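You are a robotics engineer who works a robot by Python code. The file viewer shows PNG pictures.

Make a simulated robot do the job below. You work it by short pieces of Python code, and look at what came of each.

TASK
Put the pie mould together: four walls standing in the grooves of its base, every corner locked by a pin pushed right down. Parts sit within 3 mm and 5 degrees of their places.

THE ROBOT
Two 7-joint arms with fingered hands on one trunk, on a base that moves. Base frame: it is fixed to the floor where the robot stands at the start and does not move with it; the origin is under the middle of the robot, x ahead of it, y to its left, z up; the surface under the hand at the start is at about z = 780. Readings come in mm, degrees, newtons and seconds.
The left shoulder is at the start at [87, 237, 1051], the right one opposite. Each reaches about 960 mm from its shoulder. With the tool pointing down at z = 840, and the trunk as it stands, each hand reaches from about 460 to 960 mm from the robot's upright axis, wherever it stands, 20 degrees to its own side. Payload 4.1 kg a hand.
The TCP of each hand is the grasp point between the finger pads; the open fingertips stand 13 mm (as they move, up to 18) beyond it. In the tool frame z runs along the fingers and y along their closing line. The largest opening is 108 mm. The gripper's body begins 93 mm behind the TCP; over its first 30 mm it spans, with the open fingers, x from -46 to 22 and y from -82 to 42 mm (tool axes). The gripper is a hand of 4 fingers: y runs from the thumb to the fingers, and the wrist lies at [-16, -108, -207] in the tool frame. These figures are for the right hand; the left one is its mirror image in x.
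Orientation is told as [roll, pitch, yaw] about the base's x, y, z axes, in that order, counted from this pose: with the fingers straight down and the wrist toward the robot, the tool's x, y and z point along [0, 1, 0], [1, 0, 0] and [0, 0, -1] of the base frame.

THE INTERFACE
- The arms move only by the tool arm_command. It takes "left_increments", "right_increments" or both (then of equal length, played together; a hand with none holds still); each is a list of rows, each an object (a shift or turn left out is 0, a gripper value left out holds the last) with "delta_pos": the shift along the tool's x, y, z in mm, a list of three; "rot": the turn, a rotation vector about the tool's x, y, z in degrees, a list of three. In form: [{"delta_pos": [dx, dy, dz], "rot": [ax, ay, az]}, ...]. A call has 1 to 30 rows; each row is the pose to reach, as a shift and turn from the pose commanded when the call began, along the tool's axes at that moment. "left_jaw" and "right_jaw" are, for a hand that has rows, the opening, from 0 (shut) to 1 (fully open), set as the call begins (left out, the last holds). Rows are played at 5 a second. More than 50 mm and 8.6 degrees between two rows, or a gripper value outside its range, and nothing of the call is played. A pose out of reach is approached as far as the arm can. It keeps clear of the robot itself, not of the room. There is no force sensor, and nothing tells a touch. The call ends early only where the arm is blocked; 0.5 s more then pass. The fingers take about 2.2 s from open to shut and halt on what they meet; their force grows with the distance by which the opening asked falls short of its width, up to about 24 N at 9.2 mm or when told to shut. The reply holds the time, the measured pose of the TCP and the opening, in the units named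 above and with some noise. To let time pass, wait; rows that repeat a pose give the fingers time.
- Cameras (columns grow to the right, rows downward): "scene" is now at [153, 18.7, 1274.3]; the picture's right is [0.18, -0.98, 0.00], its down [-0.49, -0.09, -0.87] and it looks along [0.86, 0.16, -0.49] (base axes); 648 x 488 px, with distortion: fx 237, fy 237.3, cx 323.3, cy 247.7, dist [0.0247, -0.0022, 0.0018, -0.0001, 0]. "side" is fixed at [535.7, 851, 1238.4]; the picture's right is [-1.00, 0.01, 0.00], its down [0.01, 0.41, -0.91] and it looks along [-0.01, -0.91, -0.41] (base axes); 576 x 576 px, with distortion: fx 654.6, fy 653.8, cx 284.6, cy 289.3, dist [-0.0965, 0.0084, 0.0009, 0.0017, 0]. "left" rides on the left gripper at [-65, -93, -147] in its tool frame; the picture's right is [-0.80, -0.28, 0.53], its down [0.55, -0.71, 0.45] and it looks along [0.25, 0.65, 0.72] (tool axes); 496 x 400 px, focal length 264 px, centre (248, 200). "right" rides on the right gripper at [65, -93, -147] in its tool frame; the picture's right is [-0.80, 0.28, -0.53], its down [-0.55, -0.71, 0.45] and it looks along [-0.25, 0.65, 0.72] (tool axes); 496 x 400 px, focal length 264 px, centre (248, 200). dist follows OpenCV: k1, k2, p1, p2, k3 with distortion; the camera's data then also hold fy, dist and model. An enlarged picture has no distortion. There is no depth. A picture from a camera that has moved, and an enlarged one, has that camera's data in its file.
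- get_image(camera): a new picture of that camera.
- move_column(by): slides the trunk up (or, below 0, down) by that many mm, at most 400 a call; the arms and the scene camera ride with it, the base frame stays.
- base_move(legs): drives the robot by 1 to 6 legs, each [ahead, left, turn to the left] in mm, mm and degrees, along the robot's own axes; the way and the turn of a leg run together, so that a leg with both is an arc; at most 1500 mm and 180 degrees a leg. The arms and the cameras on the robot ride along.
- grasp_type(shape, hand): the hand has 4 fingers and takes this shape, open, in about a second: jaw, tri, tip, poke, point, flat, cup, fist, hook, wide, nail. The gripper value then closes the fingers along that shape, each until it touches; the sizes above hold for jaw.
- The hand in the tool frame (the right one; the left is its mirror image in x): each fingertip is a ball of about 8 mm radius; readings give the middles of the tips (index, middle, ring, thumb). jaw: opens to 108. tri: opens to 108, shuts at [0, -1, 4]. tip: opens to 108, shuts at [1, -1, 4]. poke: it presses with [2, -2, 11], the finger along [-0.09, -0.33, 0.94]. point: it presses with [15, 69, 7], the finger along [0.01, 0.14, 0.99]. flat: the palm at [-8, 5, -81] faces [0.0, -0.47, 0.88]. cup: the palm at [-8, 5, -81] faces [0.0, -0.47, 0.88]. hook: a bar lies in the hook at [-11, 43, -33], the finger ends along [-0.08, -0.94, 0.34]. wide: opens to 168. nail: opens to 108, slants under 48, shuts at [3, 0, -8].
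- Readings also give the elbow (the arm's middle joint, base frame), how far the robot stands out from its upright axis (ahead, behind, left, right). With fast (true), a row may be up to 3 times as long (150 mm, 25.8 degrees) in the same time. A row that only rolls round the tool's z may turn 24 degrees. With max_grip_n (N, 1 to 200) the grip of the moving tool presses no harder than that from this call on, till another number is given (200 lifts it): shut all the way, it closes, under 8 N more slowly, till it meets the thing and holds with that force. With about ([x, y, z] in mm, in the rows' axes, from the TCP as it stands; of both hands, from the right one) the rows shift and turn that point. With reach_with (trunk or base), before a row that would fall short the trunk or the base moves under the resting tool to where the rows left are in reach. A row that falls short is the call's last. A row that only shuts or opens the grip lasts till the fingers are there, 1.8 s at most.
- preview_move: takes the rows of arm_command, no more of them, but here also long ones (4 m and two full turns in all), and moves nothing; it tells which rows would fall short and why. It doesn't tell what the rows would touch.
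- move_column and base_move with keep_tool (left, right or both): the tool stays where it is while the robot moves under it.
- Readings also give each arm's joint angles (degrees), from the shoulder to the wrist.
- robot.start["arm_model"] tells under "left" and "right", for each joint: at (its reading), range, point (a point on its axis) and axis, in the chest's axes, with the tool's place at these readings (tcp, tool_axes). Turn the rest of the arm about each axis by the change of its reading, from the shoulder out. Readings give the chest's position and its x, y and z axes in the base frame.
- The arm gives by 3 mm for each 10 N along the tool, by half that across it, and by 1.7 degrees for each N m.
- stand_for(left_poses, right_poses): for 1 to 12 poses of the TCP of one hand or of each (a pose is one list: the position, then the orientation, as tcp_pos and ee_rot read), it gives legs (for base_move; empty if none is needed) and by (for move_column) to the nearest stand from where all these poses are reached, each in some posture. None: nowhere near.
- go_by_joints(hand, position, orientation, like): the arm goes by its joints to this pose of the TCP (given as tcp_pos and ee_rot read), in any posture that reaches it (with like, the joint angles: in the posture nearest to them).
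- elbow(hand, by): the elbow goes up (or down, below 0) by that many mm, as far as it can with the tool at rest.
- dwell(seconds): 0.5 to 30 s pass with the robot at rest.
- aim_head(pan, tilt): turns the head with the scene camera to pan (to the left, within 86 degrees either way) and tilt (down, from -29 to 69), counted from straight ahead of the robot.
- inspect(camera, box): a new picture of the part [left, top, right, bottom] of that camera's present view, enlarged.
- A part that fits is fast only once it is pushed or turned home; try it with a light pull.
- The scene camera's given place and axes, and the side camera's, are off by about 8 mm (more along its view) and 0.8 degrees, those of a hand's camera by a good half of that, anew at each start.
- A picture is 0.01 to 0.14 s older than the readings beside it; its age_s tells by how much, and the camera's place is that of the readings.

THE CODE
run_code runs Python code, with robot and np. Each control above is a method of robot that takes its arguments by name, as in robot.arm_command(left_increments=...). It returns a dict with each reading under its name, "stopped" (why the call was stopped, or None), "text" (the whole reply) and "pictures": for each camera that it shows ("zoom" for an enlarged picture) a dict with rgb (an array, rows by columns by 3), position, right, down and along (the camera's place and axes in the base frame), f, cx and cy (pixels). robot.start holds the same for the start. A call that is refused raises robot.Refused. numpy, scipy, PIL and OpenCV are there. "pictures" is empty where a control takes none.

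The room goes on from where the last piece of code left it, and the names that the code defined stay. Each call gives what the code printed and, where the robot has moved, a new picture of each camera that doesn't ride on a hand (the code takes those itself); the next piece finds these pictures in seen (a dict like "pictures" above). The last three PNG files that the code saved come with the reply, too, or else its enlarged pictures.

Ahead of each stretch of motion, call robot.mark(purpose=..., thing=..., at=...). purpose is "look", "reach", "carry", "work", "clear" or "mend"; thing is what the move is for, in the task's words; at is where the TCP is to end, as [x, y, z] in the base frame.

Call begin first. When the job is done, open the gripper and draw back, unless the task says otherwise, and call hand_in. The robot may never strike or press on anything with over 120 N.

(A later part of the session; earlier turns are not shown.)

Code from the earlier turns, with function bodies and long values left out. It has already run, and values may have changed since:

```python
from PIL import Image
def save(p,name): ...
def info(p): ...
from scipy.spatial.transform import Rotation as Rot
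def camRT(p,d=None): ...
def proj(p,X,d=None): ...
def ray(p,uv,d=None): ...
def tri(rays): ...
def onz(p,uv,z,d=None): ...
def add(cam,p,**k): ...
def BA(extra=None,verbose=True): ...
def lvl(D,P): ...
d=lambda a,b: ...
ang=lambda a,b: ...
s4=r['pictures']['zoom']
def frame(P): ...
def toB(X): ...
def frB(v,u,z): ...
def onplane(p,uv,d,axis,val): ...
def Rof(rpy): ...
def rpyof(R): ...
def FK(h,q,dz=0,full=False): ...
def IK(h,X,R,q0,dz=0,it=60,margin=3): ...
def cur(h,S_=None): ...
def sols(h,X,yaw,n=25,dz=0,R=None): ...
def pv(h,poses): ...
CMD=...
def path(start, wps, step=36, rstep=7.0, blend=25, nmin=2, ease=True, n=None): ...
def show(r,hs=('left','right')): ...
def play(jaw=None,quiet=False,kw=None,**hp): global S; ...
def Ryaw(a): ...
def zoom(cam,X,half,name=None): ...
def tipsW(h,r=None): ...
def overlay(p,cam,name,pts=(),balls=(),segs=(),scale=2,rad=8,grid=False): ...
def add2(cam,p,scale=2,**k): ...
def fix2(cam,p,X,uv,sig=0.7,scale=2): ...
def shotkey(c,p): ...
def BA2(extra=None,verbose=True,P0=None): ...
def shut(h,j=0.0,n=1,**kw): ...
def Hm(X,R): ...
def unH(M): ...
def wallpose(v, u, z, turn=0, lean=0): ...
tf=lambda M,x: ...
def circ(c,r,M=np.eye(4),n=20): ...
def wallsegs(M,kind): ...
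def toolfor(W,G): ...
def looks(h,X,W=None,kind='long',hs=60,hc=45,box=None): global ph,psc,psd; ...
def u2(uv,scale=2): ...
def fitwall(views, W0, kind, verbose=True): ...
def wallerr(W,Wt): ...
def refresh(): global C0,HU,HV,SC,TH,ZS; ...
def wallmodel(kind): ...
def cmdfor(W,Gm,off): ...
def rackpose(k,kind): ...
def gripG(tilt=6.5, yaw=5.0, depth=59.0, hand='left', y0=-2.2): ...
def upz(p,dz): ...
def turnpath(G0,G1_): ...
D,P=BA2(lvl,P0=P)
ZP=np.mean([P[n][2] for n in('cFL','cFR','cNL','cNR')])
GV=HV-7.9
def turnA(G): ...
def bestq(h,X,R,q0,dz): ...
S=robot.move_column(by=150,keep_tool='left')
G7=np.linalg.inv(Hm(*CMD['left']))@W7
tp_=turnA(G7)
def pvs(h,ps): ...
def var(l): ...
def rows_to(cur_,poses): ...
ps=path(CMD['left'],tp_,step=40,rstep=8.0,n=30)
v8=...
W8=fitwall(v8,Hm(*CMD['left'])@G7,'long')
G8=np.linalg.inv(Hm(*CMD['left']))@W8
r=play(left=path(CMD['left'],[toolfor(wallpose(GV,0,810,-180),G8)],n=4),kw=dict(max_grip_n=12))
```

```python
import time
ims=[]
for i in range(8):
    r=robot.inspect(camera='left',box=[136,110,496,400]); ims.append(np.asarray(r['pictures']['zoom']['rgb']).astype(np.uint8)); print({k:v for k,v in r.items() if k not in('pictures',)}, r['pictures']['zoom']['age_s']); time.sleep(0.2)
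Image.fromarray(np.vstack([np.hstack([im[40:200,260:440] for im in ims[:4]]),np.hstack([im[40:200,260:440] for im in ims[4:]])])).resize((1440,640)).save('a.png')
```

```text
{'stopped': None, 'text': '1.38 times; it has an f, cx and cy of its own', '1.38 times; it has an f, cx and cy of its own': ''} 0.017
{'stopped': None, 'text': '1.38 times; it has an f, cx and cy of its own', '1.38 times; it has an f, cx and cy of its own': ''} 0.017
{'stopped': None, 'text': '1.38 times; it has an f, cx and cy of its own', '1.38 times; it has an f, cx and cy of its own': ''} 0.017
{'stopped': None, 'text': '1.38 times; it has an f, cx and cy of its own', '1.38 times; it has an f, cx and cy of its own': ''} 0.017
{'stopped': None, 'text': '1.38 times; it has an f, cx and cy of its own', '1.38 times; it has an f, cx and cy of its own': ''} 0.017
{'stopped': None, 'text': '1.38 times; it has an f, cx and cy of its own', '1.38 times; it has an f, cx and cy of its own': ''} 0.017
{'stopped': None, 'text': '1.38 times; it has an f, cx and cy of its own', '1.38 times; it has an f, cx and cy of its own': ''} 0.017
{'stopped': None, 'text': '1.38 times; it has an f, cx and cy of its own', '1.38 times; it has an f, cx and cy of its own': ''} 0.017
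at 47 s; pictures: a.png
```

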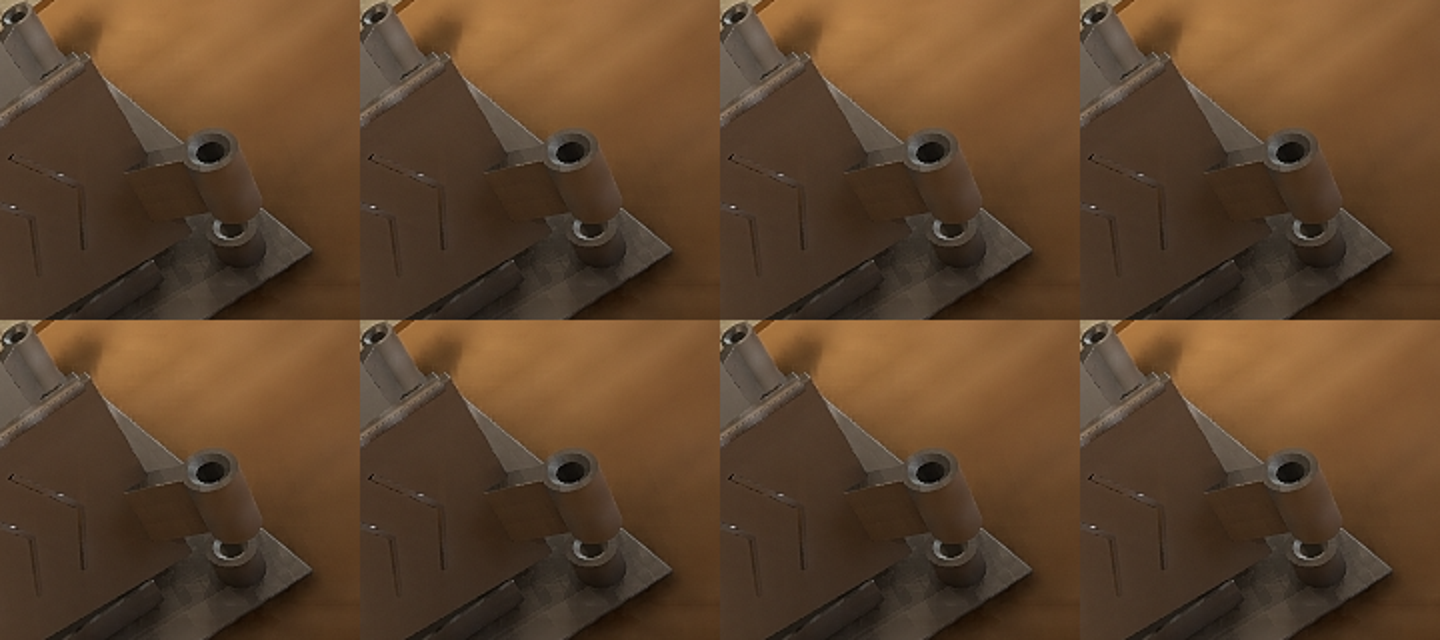

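```python
v9=[('scene',psc,dict(sFL=(226,527),cFR=(1122,500),cNR=(1166,920),cNL=(97,957),cFL=(194,527)),dict(kR=(210,382),kL=(1083,432),tR=(236,290),tL=(1037,335),biR=(254,525),biL=(1034,569))),
('side',psd,dict(sFR=(460,351),cFR=(396,387),sFL=(631,1087)),dict(kR=(562,834),kL=(511,153),tR=(593,541))),
('left',ph,dict(sFL=(755,306),sFR=(166,693),cFL=(833,328),cFR=(170,752)),dict(kR=(732,229),kL=(73,634),tR=(602,136),boR=(710,316),boL=(176,616)))]
W9=fitwall(v9,Hm(*CMD['left'])@G8,'long'); print(wallerr(W9,wallpose(GV,0,810,-180)))
G9=np.linalg.inv(Hm(*CMD['left']))@W9; print(G9)
```

```text
rms 0.83 max 3.53
scene [ 0.05 -0.01 -0.07  0.    0.04  0.04]
side [ 0.02 -0.04 -0.    0.01  0.   -0.  ]
left [ 0.13 -0.79  0.54  0.34  0.03 -0.19]
kL [  34.37 -104.71  844.93]
kR [ 52.61 104.82 849.89]
bL [ 26.3  -92.3  807.51]
bR [ 42.67  95.76 811.96]
tL [ 29.26 -94.34 882.85]
tR [ 45.63  93.72 887.31]
(array([-2.72,  1.73, -0.27]), array([ 1.43,  1.78, -4.95]))
[[ 0.01 -1.    0.05 -4.38]
 [-0.99 -0.01  0.14 -7.72]
 [-0.14 -0.05 -0.99 60.27]
 [ 0.    0.    0.    1.  ]]
at 47 s; pictures: none, as the robot has not moved
```

```python
r=play(left=path(CMD['left'],[toolfor(wallpose(GV,0,809,-180),G9)],n=5))
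looks('left',frB(37,0,825),Hm(*CMD['left'])@G9,hs=75,hc=40,box=[136,110,496,400])
```

```text
left [608.7, 183.2, 871.9] [2.8, -8.0, -167.3] cmd [609.84 183.26 869.9 ] [   2.95   -8.04 -167.35] w 0.1 
  tips [[-10.0, 5.4, 3.4], [8.6, 6.3, 4.6], [26.4, -5.7, -70.8], [-0.9, -7.9, 2.5]] q [80.1, 39.4, -82.5, 67.1, 130.8, -102.1, -125.2]
t 48.0 chest [4.2, -1.8, 1176.2] stopped None []
at 48 s; pictures: scene, side, a.png, b.png, c.png
```

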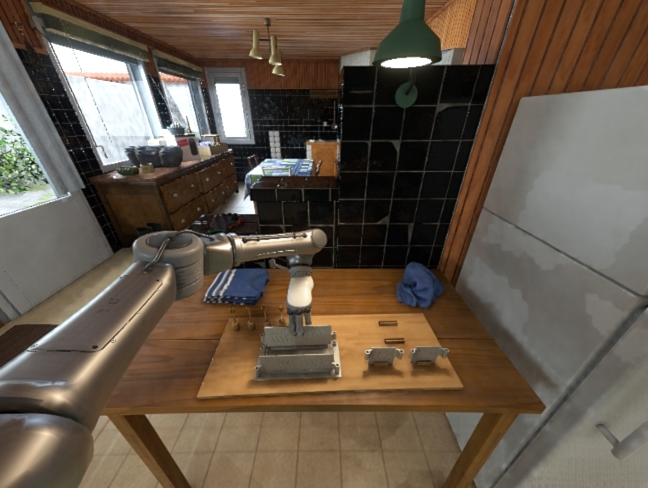

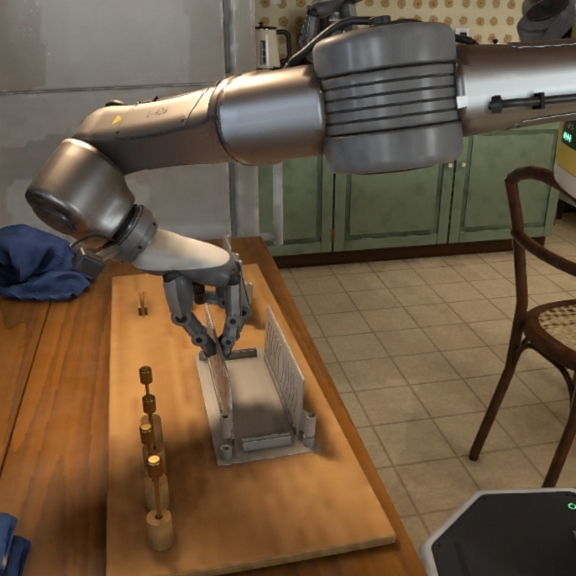

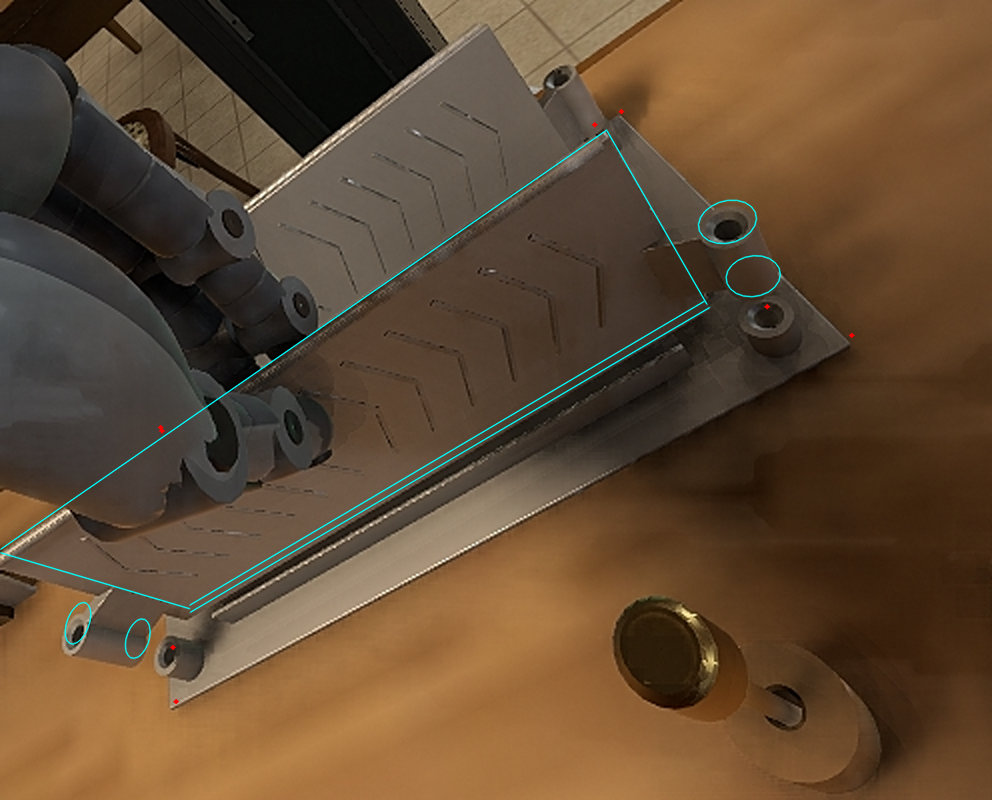

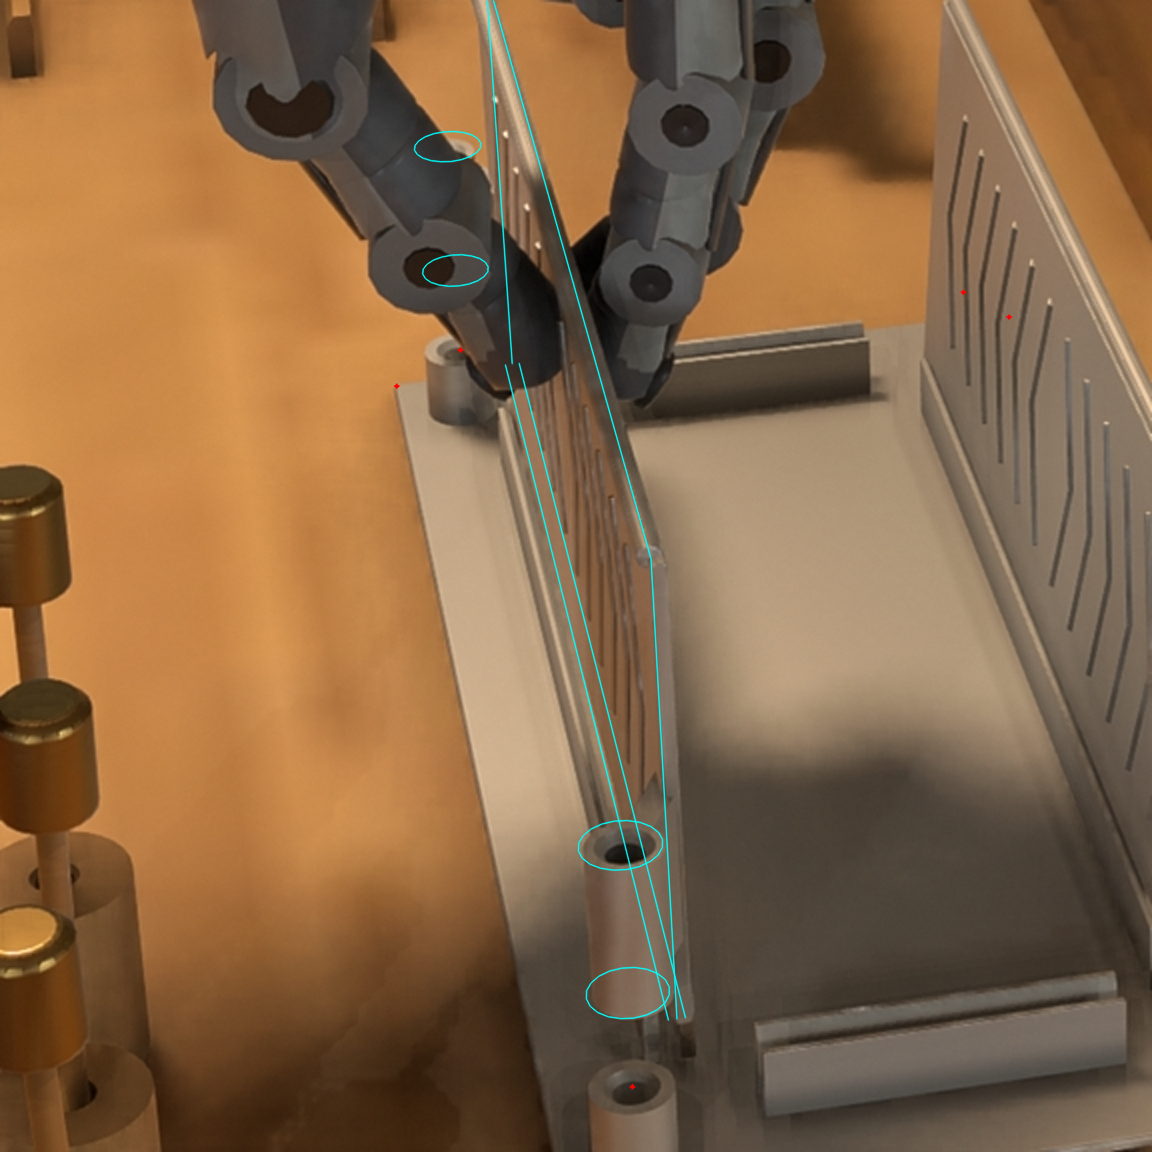

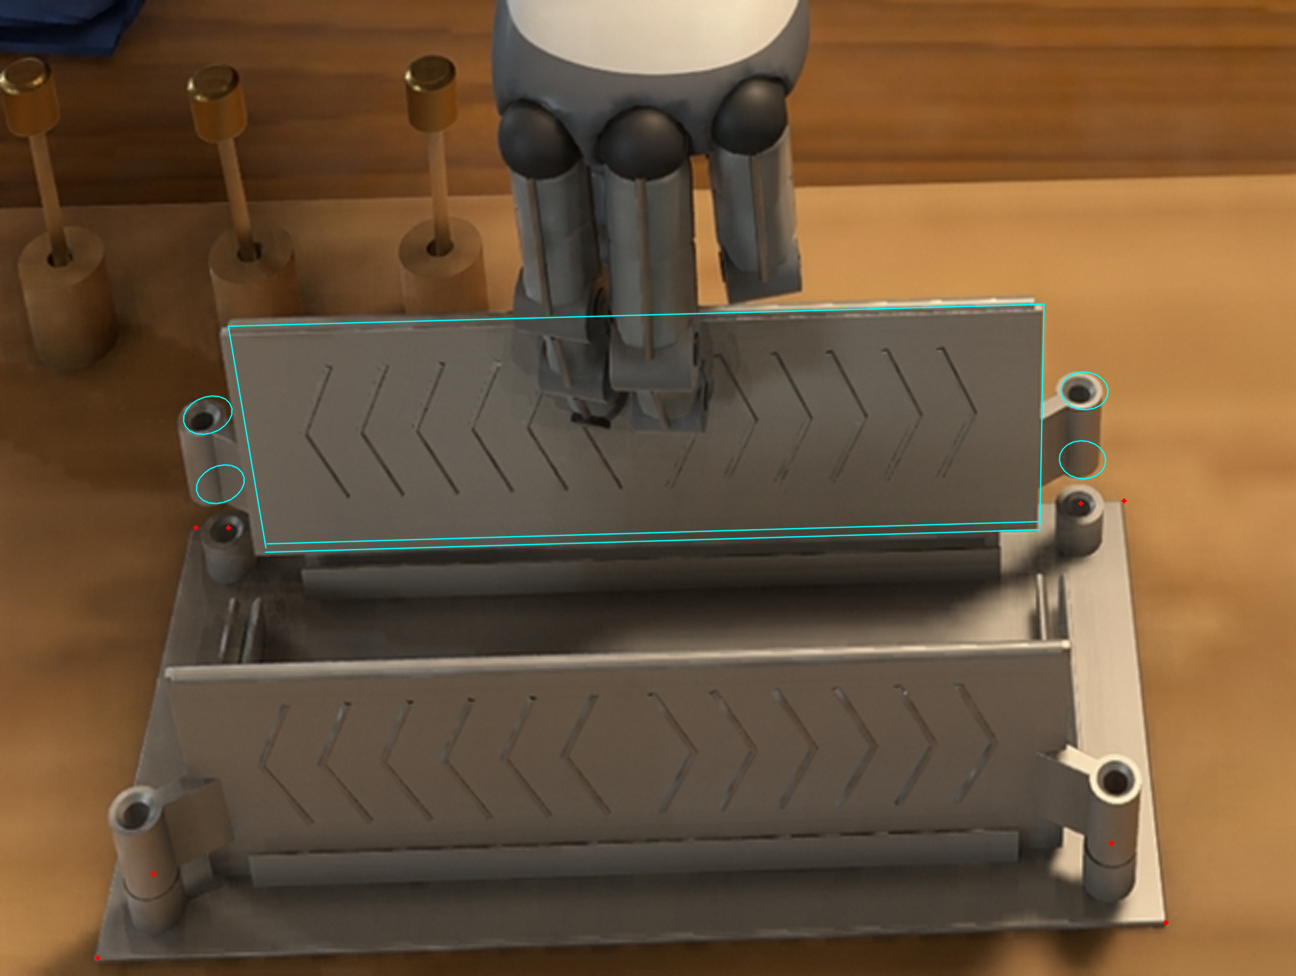

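```python
v10=[('scene',psc,dict(sFL=(226,528),sFR=(1079,504),cFR=(1122,501),cNR=(1166,921),cNL=(97,958),cFL=(194,528)),dict(kR=(203,417),kL=(1080,390),tR=(228,322),tL=(1033,299),biR=(254,554),biL=(1036,529))),
('side',psd,dict(sFR=(460,351),cFR=(396,387),sFL=(631,1087)),dict(kR=(624,847),tR=(651,556),bR=(684,1020))),
('left',ph,dict(sFL=(768,316),sFR=(170,657),cFL=(850,346),cFR=(171,709),cNL=(620,117)),dict(kR=(729,227),kL=(76,634),tR=(602,135),boR=(707,315),boL=(177,617)))]
for c,p,st,wl in v8+v10: 
    if c!='side': add2(c,p,**st)
D,P=BA2(lvl,P0=P); refresh(); ZP=np.mean([P[n][2] for n in('cFL','cFR','cNL','cNR')]); GV=HV-7.9
W10=fitwall(v10,Hm(*CMD['left'])@G9,'long'); print(wallerr(W10,wallpose(GV,0,809,-180)))
G10=np.linalg.inv(Hm(*CMD['left']))@W10
```

```text
rms 0.4491489899040296 max 2.1555176572141828
scene [-10.1   -0.45  -0.35   0.29  -0.13  -0.04]
side [-2.04 -2.9   5.93  0.04 -0.27  0.16]
left [ 6.47 -0.12  1.22  0.2   0.12 -0.03]
right [-1.04  0.22  7.03  0.06 -0.01  0.18]
sFL [594.88 288.39 806.67]
sFR [639.64  83.1  806.63]
sNL [506.77 269.23 806.48]
sNR [551.51  63.72 806.61]
BkL [651.67   4.35 830.7 ]
BkR [ 695.39 -200.82  830.64]
AkL [719.97  19.26 830.63]
AkR [ 763.94 -185.69  830.65]
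P1 [643.64 405.04 885.13]
P4 [677.96 257.93 884.9 ]
C0 [573.2  176.11 806.6 ] TH 12.289918087263766 105.10924042757068 45.10028157745761
rms 0.68 max 3.39
scene [ 0.    0.02 -0.07 -0.    0.02  0.01]
side [ 0.01 -0.03  0.    0.01  0.   -0.  ]
left [ 0.23 -0.32  0.1   0.09  0.05 -0.08]
kL [  45.67 -104.41  846.51]
kR [ 44.52 105.8  847.08]
bL [ 37.17 -93.58 808.72]
bR [ 36.14  95.09 809.24]
tL [ 38.95 -93.78 884.07]
tR [ 37.92  94.89 884.59]
(array([-0.55,  0.75, -0.02]), array([0.15, 0.82, 0.31]))
at 48 s; pictures: none, as the robot has not moved
```

```python
r=play(left=[toolfor(wallpose(GV,0,z,-180),G10) for z in (808.5,807,804.5,801.5)])
lag=S['left_tcp_pos'][2]-CMD['left'][0][2]; print('lag',lag)
if lag<3.3:
    r=play(left=[toolfor(wallpose(GV,0,z,-180),G10) for z in (798,795,ZP-0.5)])
looks('left',frB(37,0,820),wallpose(GV,0,ZP,-180),hs=75,hc=40,box=[136,110,496,400])
```

```text
left [608.4, 181.8, 863.7] [3.4, -7.1, -167.4] cmd [609.64 182.62 862.43] [   3.11   -7.22 -167.68] w 0.1 
  tips [[-10.0, 4.7, 4.8], [8.6, 6.3, 4.6], [26.4, -5.7, -70.8], [-0.9, -7.9, 2.5]] q [79.5, 39.7, -82.4, 68.1, 129.8, -100.7, -125.4]
t 49.4 chest [4.2, -1.8, 1176.2] stopped None []
lag 1.2706613117967436
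left [609.2, 183.1, 856.2] [3.4, -7.1, -167.4] cmd [609.64 182.62 854.38] [   3.11   -7.22 -167.68] w 0.1 
  tips [[-10.0, 4.7, 4.8], [10.0, 6.0, 4.7], [26.4, -5.7, -70.8], [-0.9, -7.9, 2.5]] q [78.9, 39.2, -82.3, 67.5, 129.2, -100.4, -125.8]
t 50.5 chest [3.8, -1.9, 1176.2] stopped None []
at 50 s; pictures: scene, side, a.png, b.png, c.png
```

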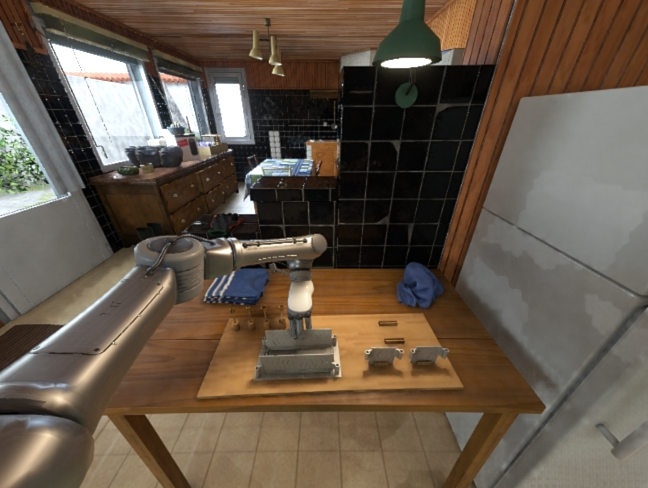

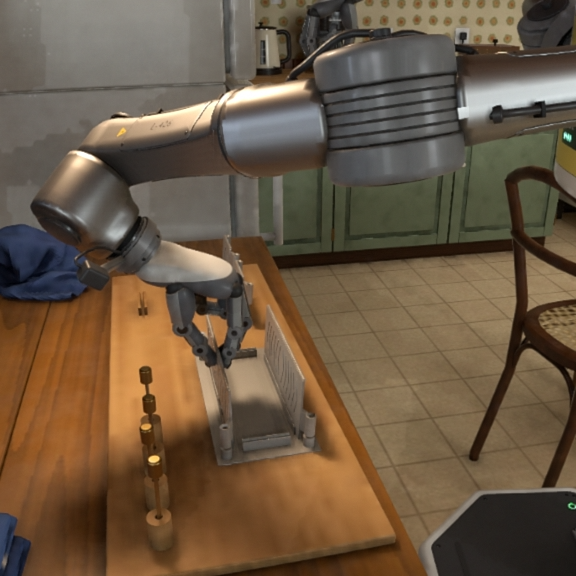

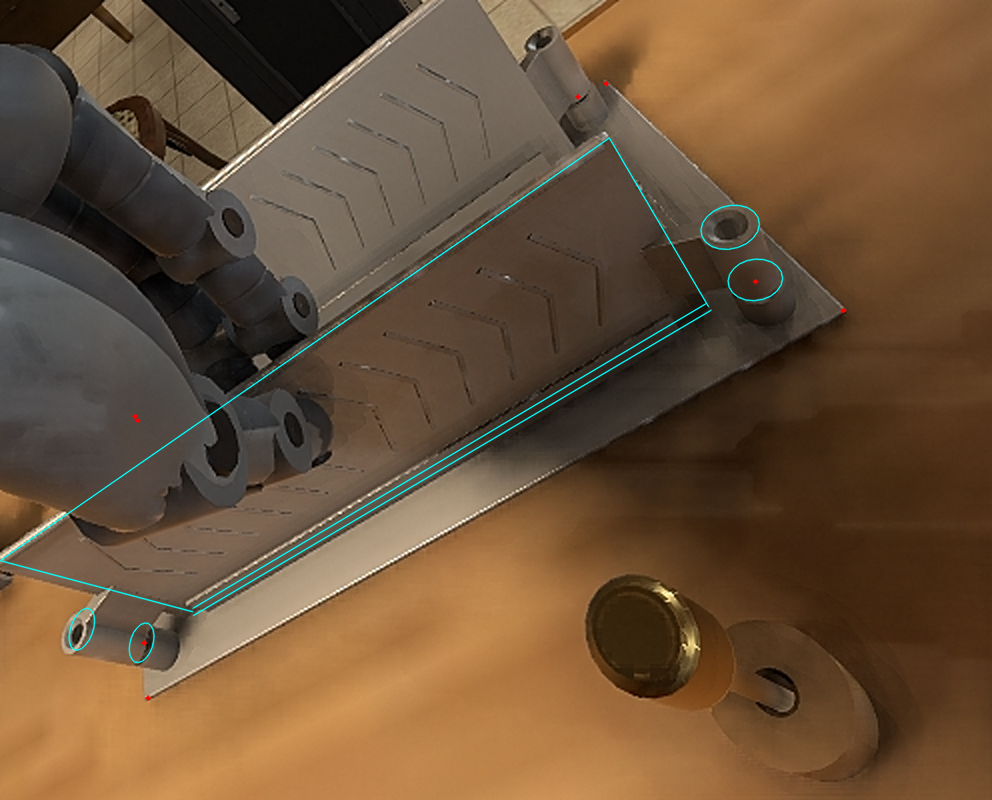

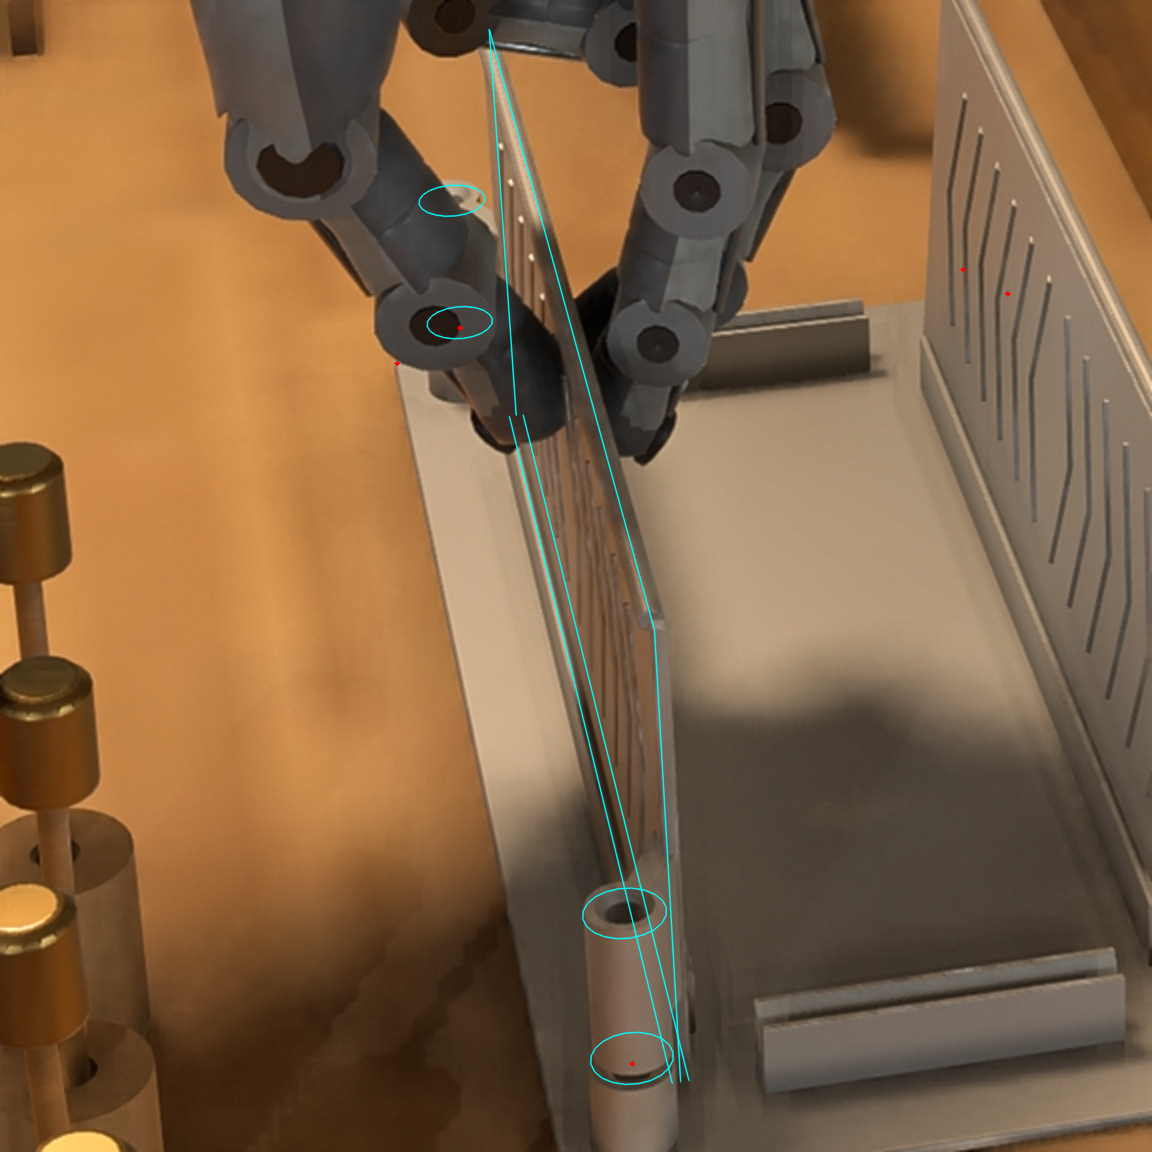

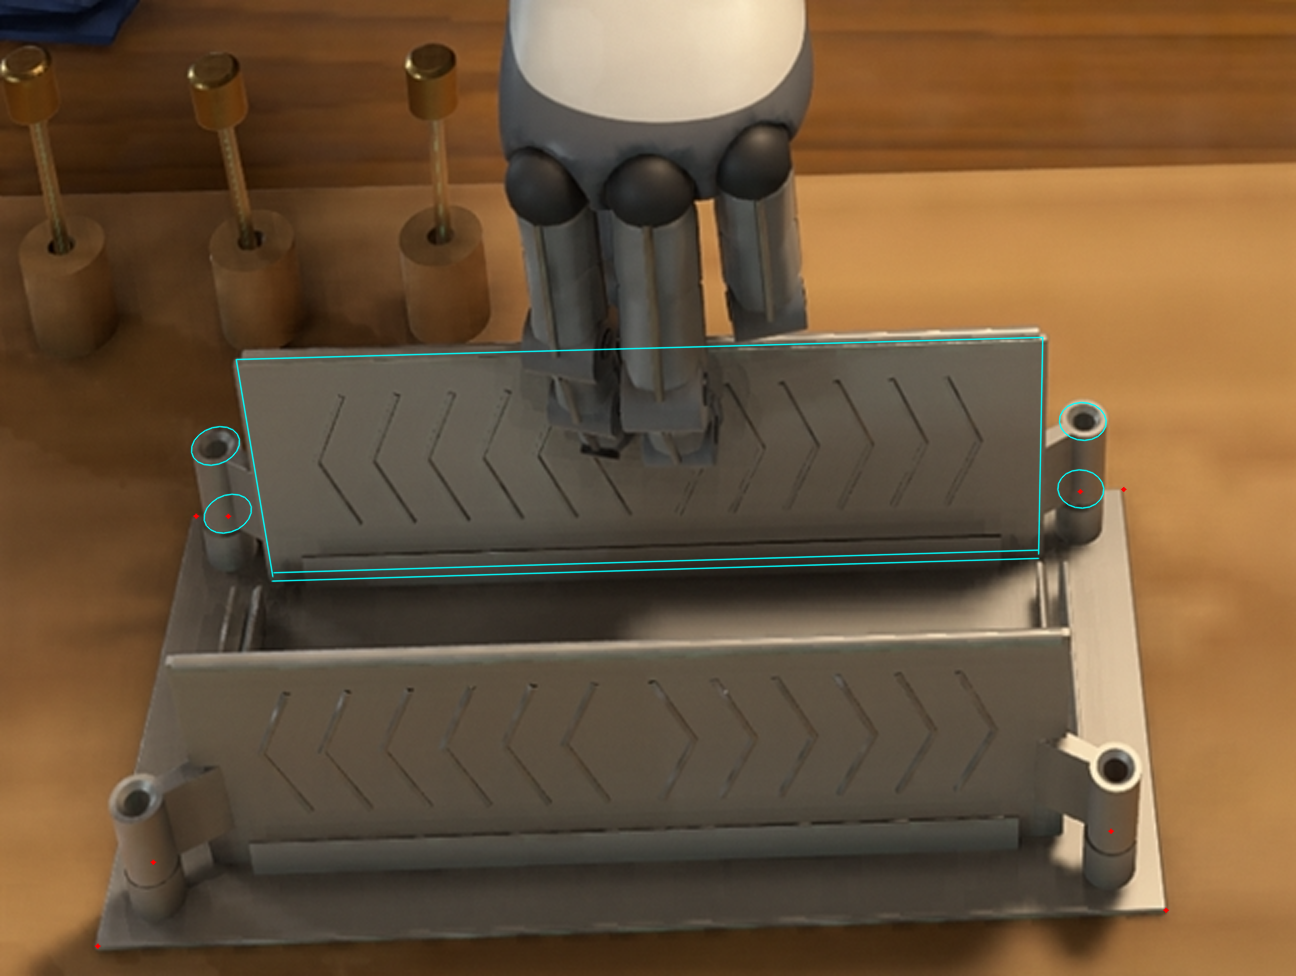

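```python
GU=HU-7.9
for nm,uv in dict(sh1=(217,334),sh3=(210,316)).items(): print(nm,toB(onz(s4,uv,ZP,D['side'])))
for nm,uv in dict(sh1=(214,283),sh2=(494,244),sh3=(207,264),sh4=(486,225)).items(): print('top',nm,toB(onz(s4,uv,805.6,D['side'])))
print(GU,ZP)
xC=rackpose('C','short'); xD=rackpose('D','short')
FL=Hm(np.zeros(3),Rot.from_euler('z',180,degrees=True).as_matrix())
GC=gripG(7.5,0.0,y0=-1.5)@FL
WC=wallpose(*xC); gC=toolfor(WC,GC); gC=(gC[0]-[-0.6,0,1.5],gC[1]); print(gC[0],rpyof(gC[1]))
appr=[upz(CMD['left'],55),upz(gC,70),gC]
carry=[toolfor(wallpose(*a),GC) for a in [(xC[0],xC[1],830,0,3),(-10,-200,830,25),(0,-160,825,75),(0,-112,815,90),(0,-GU,ZP,90)]]
GD=gripG(7.5,0.0,y0=-1.5); gD=toolfor(wallpose(*xD),GD)
carryD=[toolfor(wallpose(*a),GD) for a in [(xD[0],xD[1],890,0,3),(0,-100,890,-45),(0,112,885,-90),(0,112,815,-90),(0,GU,ZP,-90)]]
allp=appr+carry+[upz(carry[-1],60),upz(gD,70),gD]+carryD
print(pvs('left',allp))
q=np.array(S['left_joint angles'])
for X,R in allp:
    q,e=IK('left',X,R,q,dz=134); print(X,rpyof(R),q,round(e,1),FK('left',q,134,True)[2][3])
```

```text
sh1 [ 25.49  99.58 793.95]
sh3 [ 25.86  94.19 793.95]
top sh1 [ 25.73  99.92 805.6 ]
top sh2 [-25.99 100.42 805.6 ]
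top sh3 [ 26.05  94.18 805.6 ]
top sh4 [-25.88  94.56 805.6 ]
97.20924042757068 793.9508812838765
C [ -20.36 -229.95  793.13   -0.18    3.29] 0.4230093897736218
D [ -20.3  -349.73  793.18   -0.14    3.32] 0.30679431109848565
[598.33 -53.87 854.13] [   0.     -4.21 -167.89]
every row is in reach
[609.64 182.62 909.38] [   3.11   -7.22 -167.68] [  82.5    40.99  -81.1    68.72  132.12 -103.83 -123.34] 0.0 [ 451.96  366.58 1191.35]
[598.33 -53.87 924.13] [   0.     -4.21 -167.89] [  90.6    14.    -79.19   53.04  131.96  -99.99 -110.14] 0.0 [ 472.22  179.97 1191.7 ]
[598.33 -53.87 854.13] [   0.     -4.21 -167.89] [  85.6     9.69  -81.24   47.41  127.89  -97.72 -115.  ] 0.0 [ 466.48  163.17 1149.02]
[598.04 -53.82 892.53] [   0.     -4.5  -167.71] [  88.25   12.26  -80.05   50.85  130.3   -98.94 -112.07] 0.0 [ 470.51  173.82 1172.12]
[605.18 -22.06 892.67] [   0.     -7.5  -142.71] [ 84.96  25.29 -80.16  64.07 136.24 -82.66 -94.17] 0.0 [ 474.07  263.92 1175.44]
[607.21  18.75 887.67] [  0.    -7.5  -92.71] [ 89.66  46.64 -96.75  98.48 131.23 -30.62 -50.64] 0.1 [ 440.48  388.38 1239.39]
[597.26  65.67 877.67] [  0.    -7.5  -77.71] [  98.92   51.22 -115.03  109.82  126.14   -9.2   -34.27] 0.0 [ 422.81  402.49 1293.77]
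[594.11  80.12 856.62] [  0.    -7.5  -77.71] [  95.91   52.15 -114.77  109.57  125.13   -8.84  -36.25] 0.0 [ 421.42  413.14 1277.42]
[594.11  80.12 916.62] [  0.    -7.5  -77.71] [ 101.36   55.95 -112.85  112.4   127.26  -13.47  -34.18] 0.1 [ 404.25  424.   1313.86]
[ 625.26 -170.47  925.81] [ -0.   -10.82  12.15] [ 151.5   -20.   -144.     85.77  161.    -23.92   83.83] 85.1 [ 243.02  -80.75 1378.07]
[ 625.26 -170.47  855.81] [ -0.   -10.82  12.15] [ 142.85  -20.   -144.     82.02  161.    -23.7    81.5 ] 111.4 [ 280.92  -72.17 1350.34]
[ 625.61 -170.4   952.63] [  0.   -10.5   12.29] [ 154.52  -20.   -144.     86.66  161.    -24.51   84.61] 75.5 [ 228.83  -83.33 1386.42]
[595.35  77.85 952.67] [  0.    -7.5  -32.71] [ 128.64   36.85 -144.    120.29  161.     22.23  -13.9 ] 30.8 [ 389.42  273.37 1443.13]
[549.58 284.54 947.67] [  0.    -7.5  -77.71] [ 77.56  85.71 -84.42 114.75 131.94 -40.88 -54.4 ] 0.0 [ 257.25  573.48 1262.88]
[549.58 284.54 877.67] [  0.    -7.5  -77.71] [ 71.55  81.54 -86.77 112.32 129.94 -35.24 -59.  ] 0.1 [ 275.28  569.19 1231.79]
[552.73 270.09 856.62] [  0.    -7.5  -77.71] [ 70.86  78.73 -88.3  111.86 127.73 -32.36 -57.81] 0.0 [ 289.32  562.23 1220.71]
at 50 s; pictures: scene, side
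```

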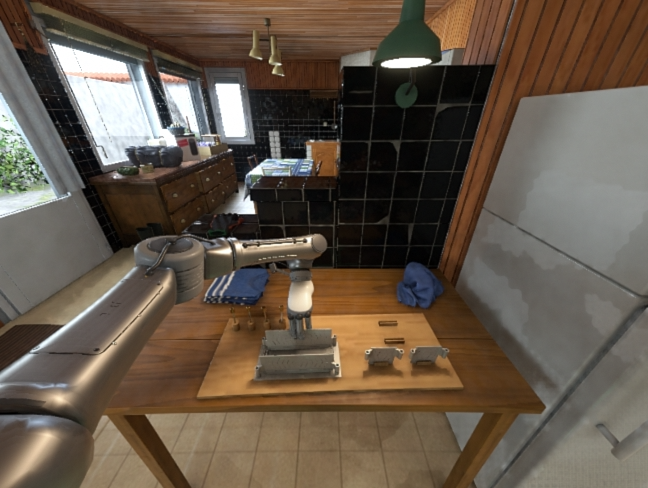

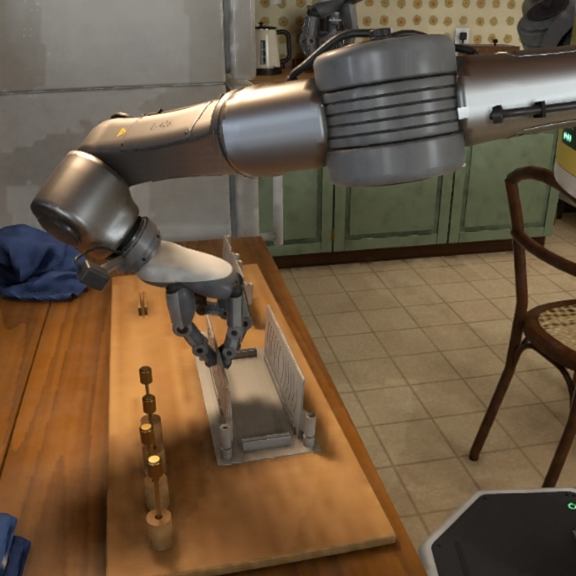

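```python
robot.mark(purpose='clear',thing='far long wall',at=list(appr[0][0]))
r=shut('left',0.27)
robot.mark(purpose='reach',thing='first short wall',at=list(gC[0]))
r=play(left=path(CMD['left'],[appr[0],upz(gC,62),upz(gC,0)],step=32,blend=20))
looks('left',frB(-20,-230,845),WC,'short',hs=55,hc=35,box=[136,110,496,400])
overlay(psd,'side','b.png',[],tipsW('left'),wallsegs(WC,'short'))
```

```text
left [609.4, 182.3, 856.0] [3.4, -7.1, -167.4] cmd [609.64 182.62 854.38] [   3.11   -7.22 -167.68] w 29.9 
  tips [[-9.5, 22.5, 3.6], [8.9, 21.8, 3.8], [26.7, -7.0, -59.3], [0.5, -23.2, 3.3]] q [78.8, 39.2, -82.3, 67.5, 129.2, -100.4, -125.8]
t 52.0 chest [4.1, -1.8, 1176.2] stopped None []
left [599.2, -54.0, 855.7] [0.0, -3.9, -167.9] cmd [598.33 -53.87 854.13] [   0.     -4.21 -167.89] w 29.6 
  tips [[-9.5, 22.5, 3.6], [8.9, 21.8, 3.8], [27.0, -7.9, -59.7], [0.5, -23.2, 3.3]] q [85.7, 11.4, -81.3, 51.1, 128.0, -96.5, -113.4]
t 55.4 chest [4.6, -2.4, 1174.9] stopped None []
at 55 s; pictures: scene, side, a.png, c.png, b.png
```

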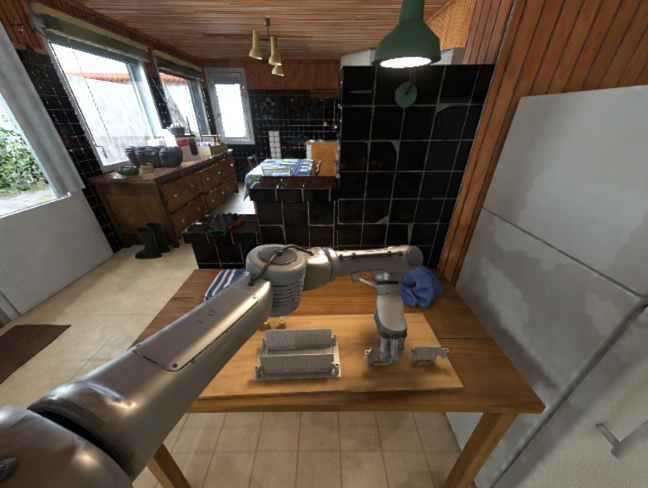

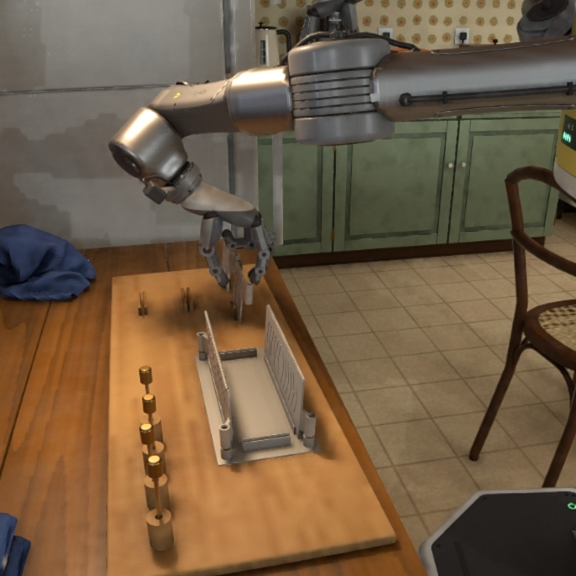

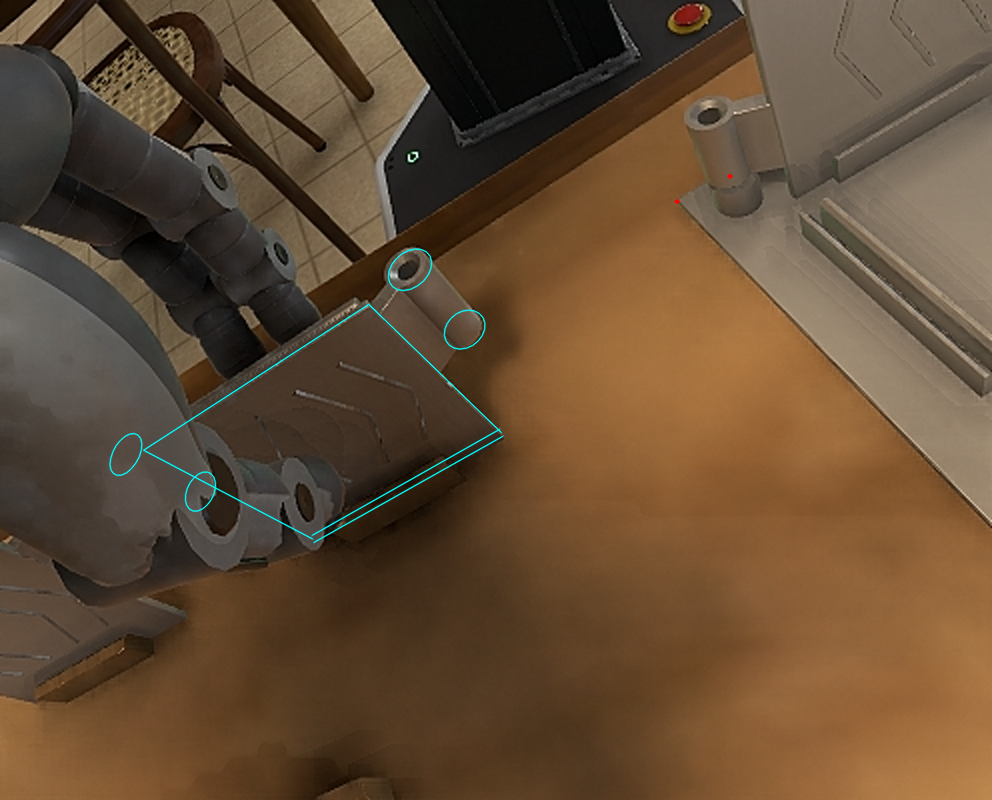

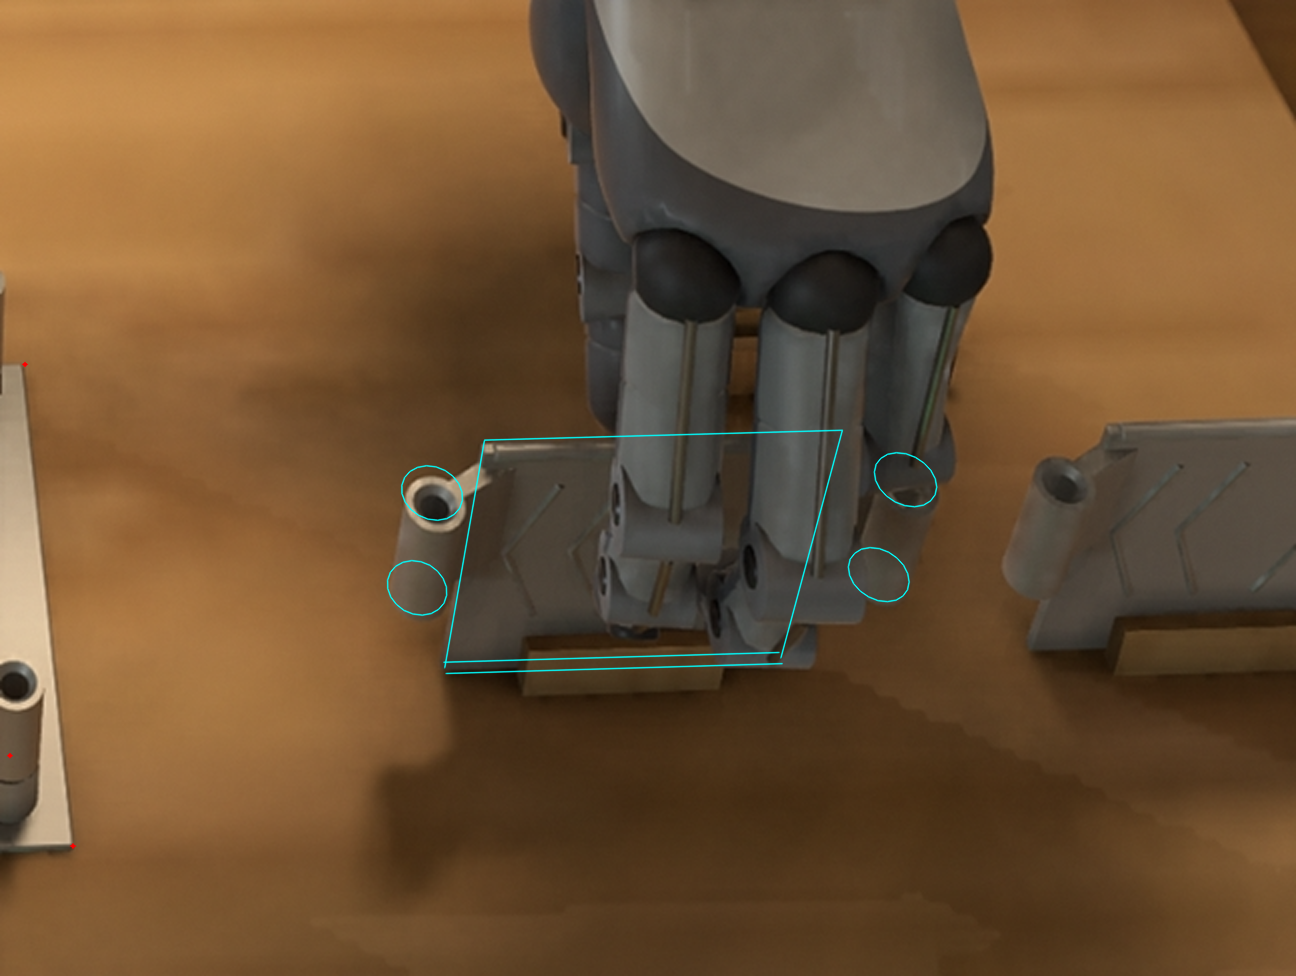

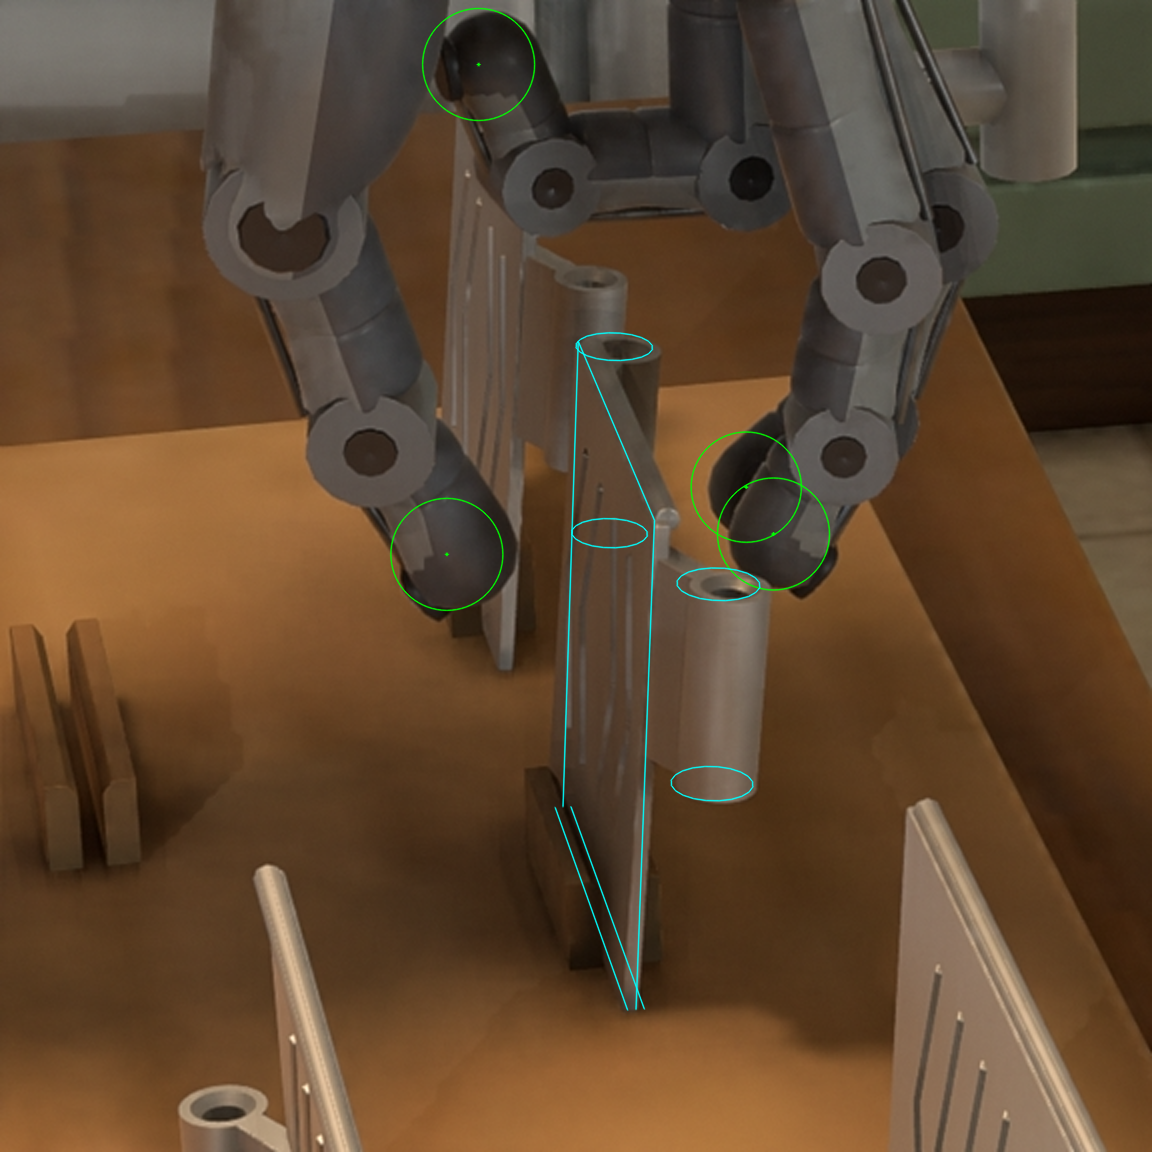

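```python
r=shut('left',0.0,max_grip_n=12)
WC2=wallpose(xC[0],xC[1],xC[2],xC[3],4.3)
GC2=np.linalg.inv(Hm(*CMD['left']))@WC2
robot.mark(purpose='carry',thing='first short wall',at=list(toolfor(wallpose(0,-GU,ZP,90),GC2)[0]))
lift=[toolfor(wallpose(xC[0],xC[1],z,xC[3],4.3),GC2) for z in (797,805,815)]
ps=lift+path(lift[-1],[toolfor(wallpose(*a),GC2) for a in [(xC[0],xC[1]+3,826,5,3),(-8,-195,828,40),(0,-155,822,85),(0,-116,816,90)]],step=30,rstep=7,blend=15)
print(len(ps),pvs('left',ps))
r=play(left=ps); print(r['left_elbow'])
looks('left',frB(0,-110,840),Hm(*CMD['left'])@GC2,'short',hs=55,hc=35,box=[136,110,496,400])
```

```text
left [597.5, -55.7, 854.3] [0.0, -3.9, -168.0] cmd [598.33 -53.87 854.13] [   0.     -4.21 -167.89] w 1.1 
  tips [[-10.3, 3.8, 4.4], [10.3, 4.1, 3.5], [27.0, -7.6, -64.2], [-0.3, -9.9, 1.3]] q [85.7, 11.3, -81.2, 50.9, 128.0, -96.5, -113.5]
t 57.5 chest [4.8, -2.6, 1174.8] stopped None []
19 every row is in reach
left [597.5, 61.9, 878.2] [0.2, -8.4, -77.5] cmd [597.9   63.33 877.13] [  0.    -8.51 -77.71] w 0.2 
  tips [[-9.0, 4.3, 3.9], [9.9, 3.1, 3.9], [27.6, -3.8, -71.4], [-0.3, -10.2, 2.9]] q [99.6, 51.0, -116.1, 110.4, 129.2, -7.2, -37.2]
t 61.8 chest [3.8, -1.6, 1179.8] stopped None []
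[424.4, 402.2, 1298.5]
at 62 s; pictures: scene, side, a.png, b.png, c.png
```

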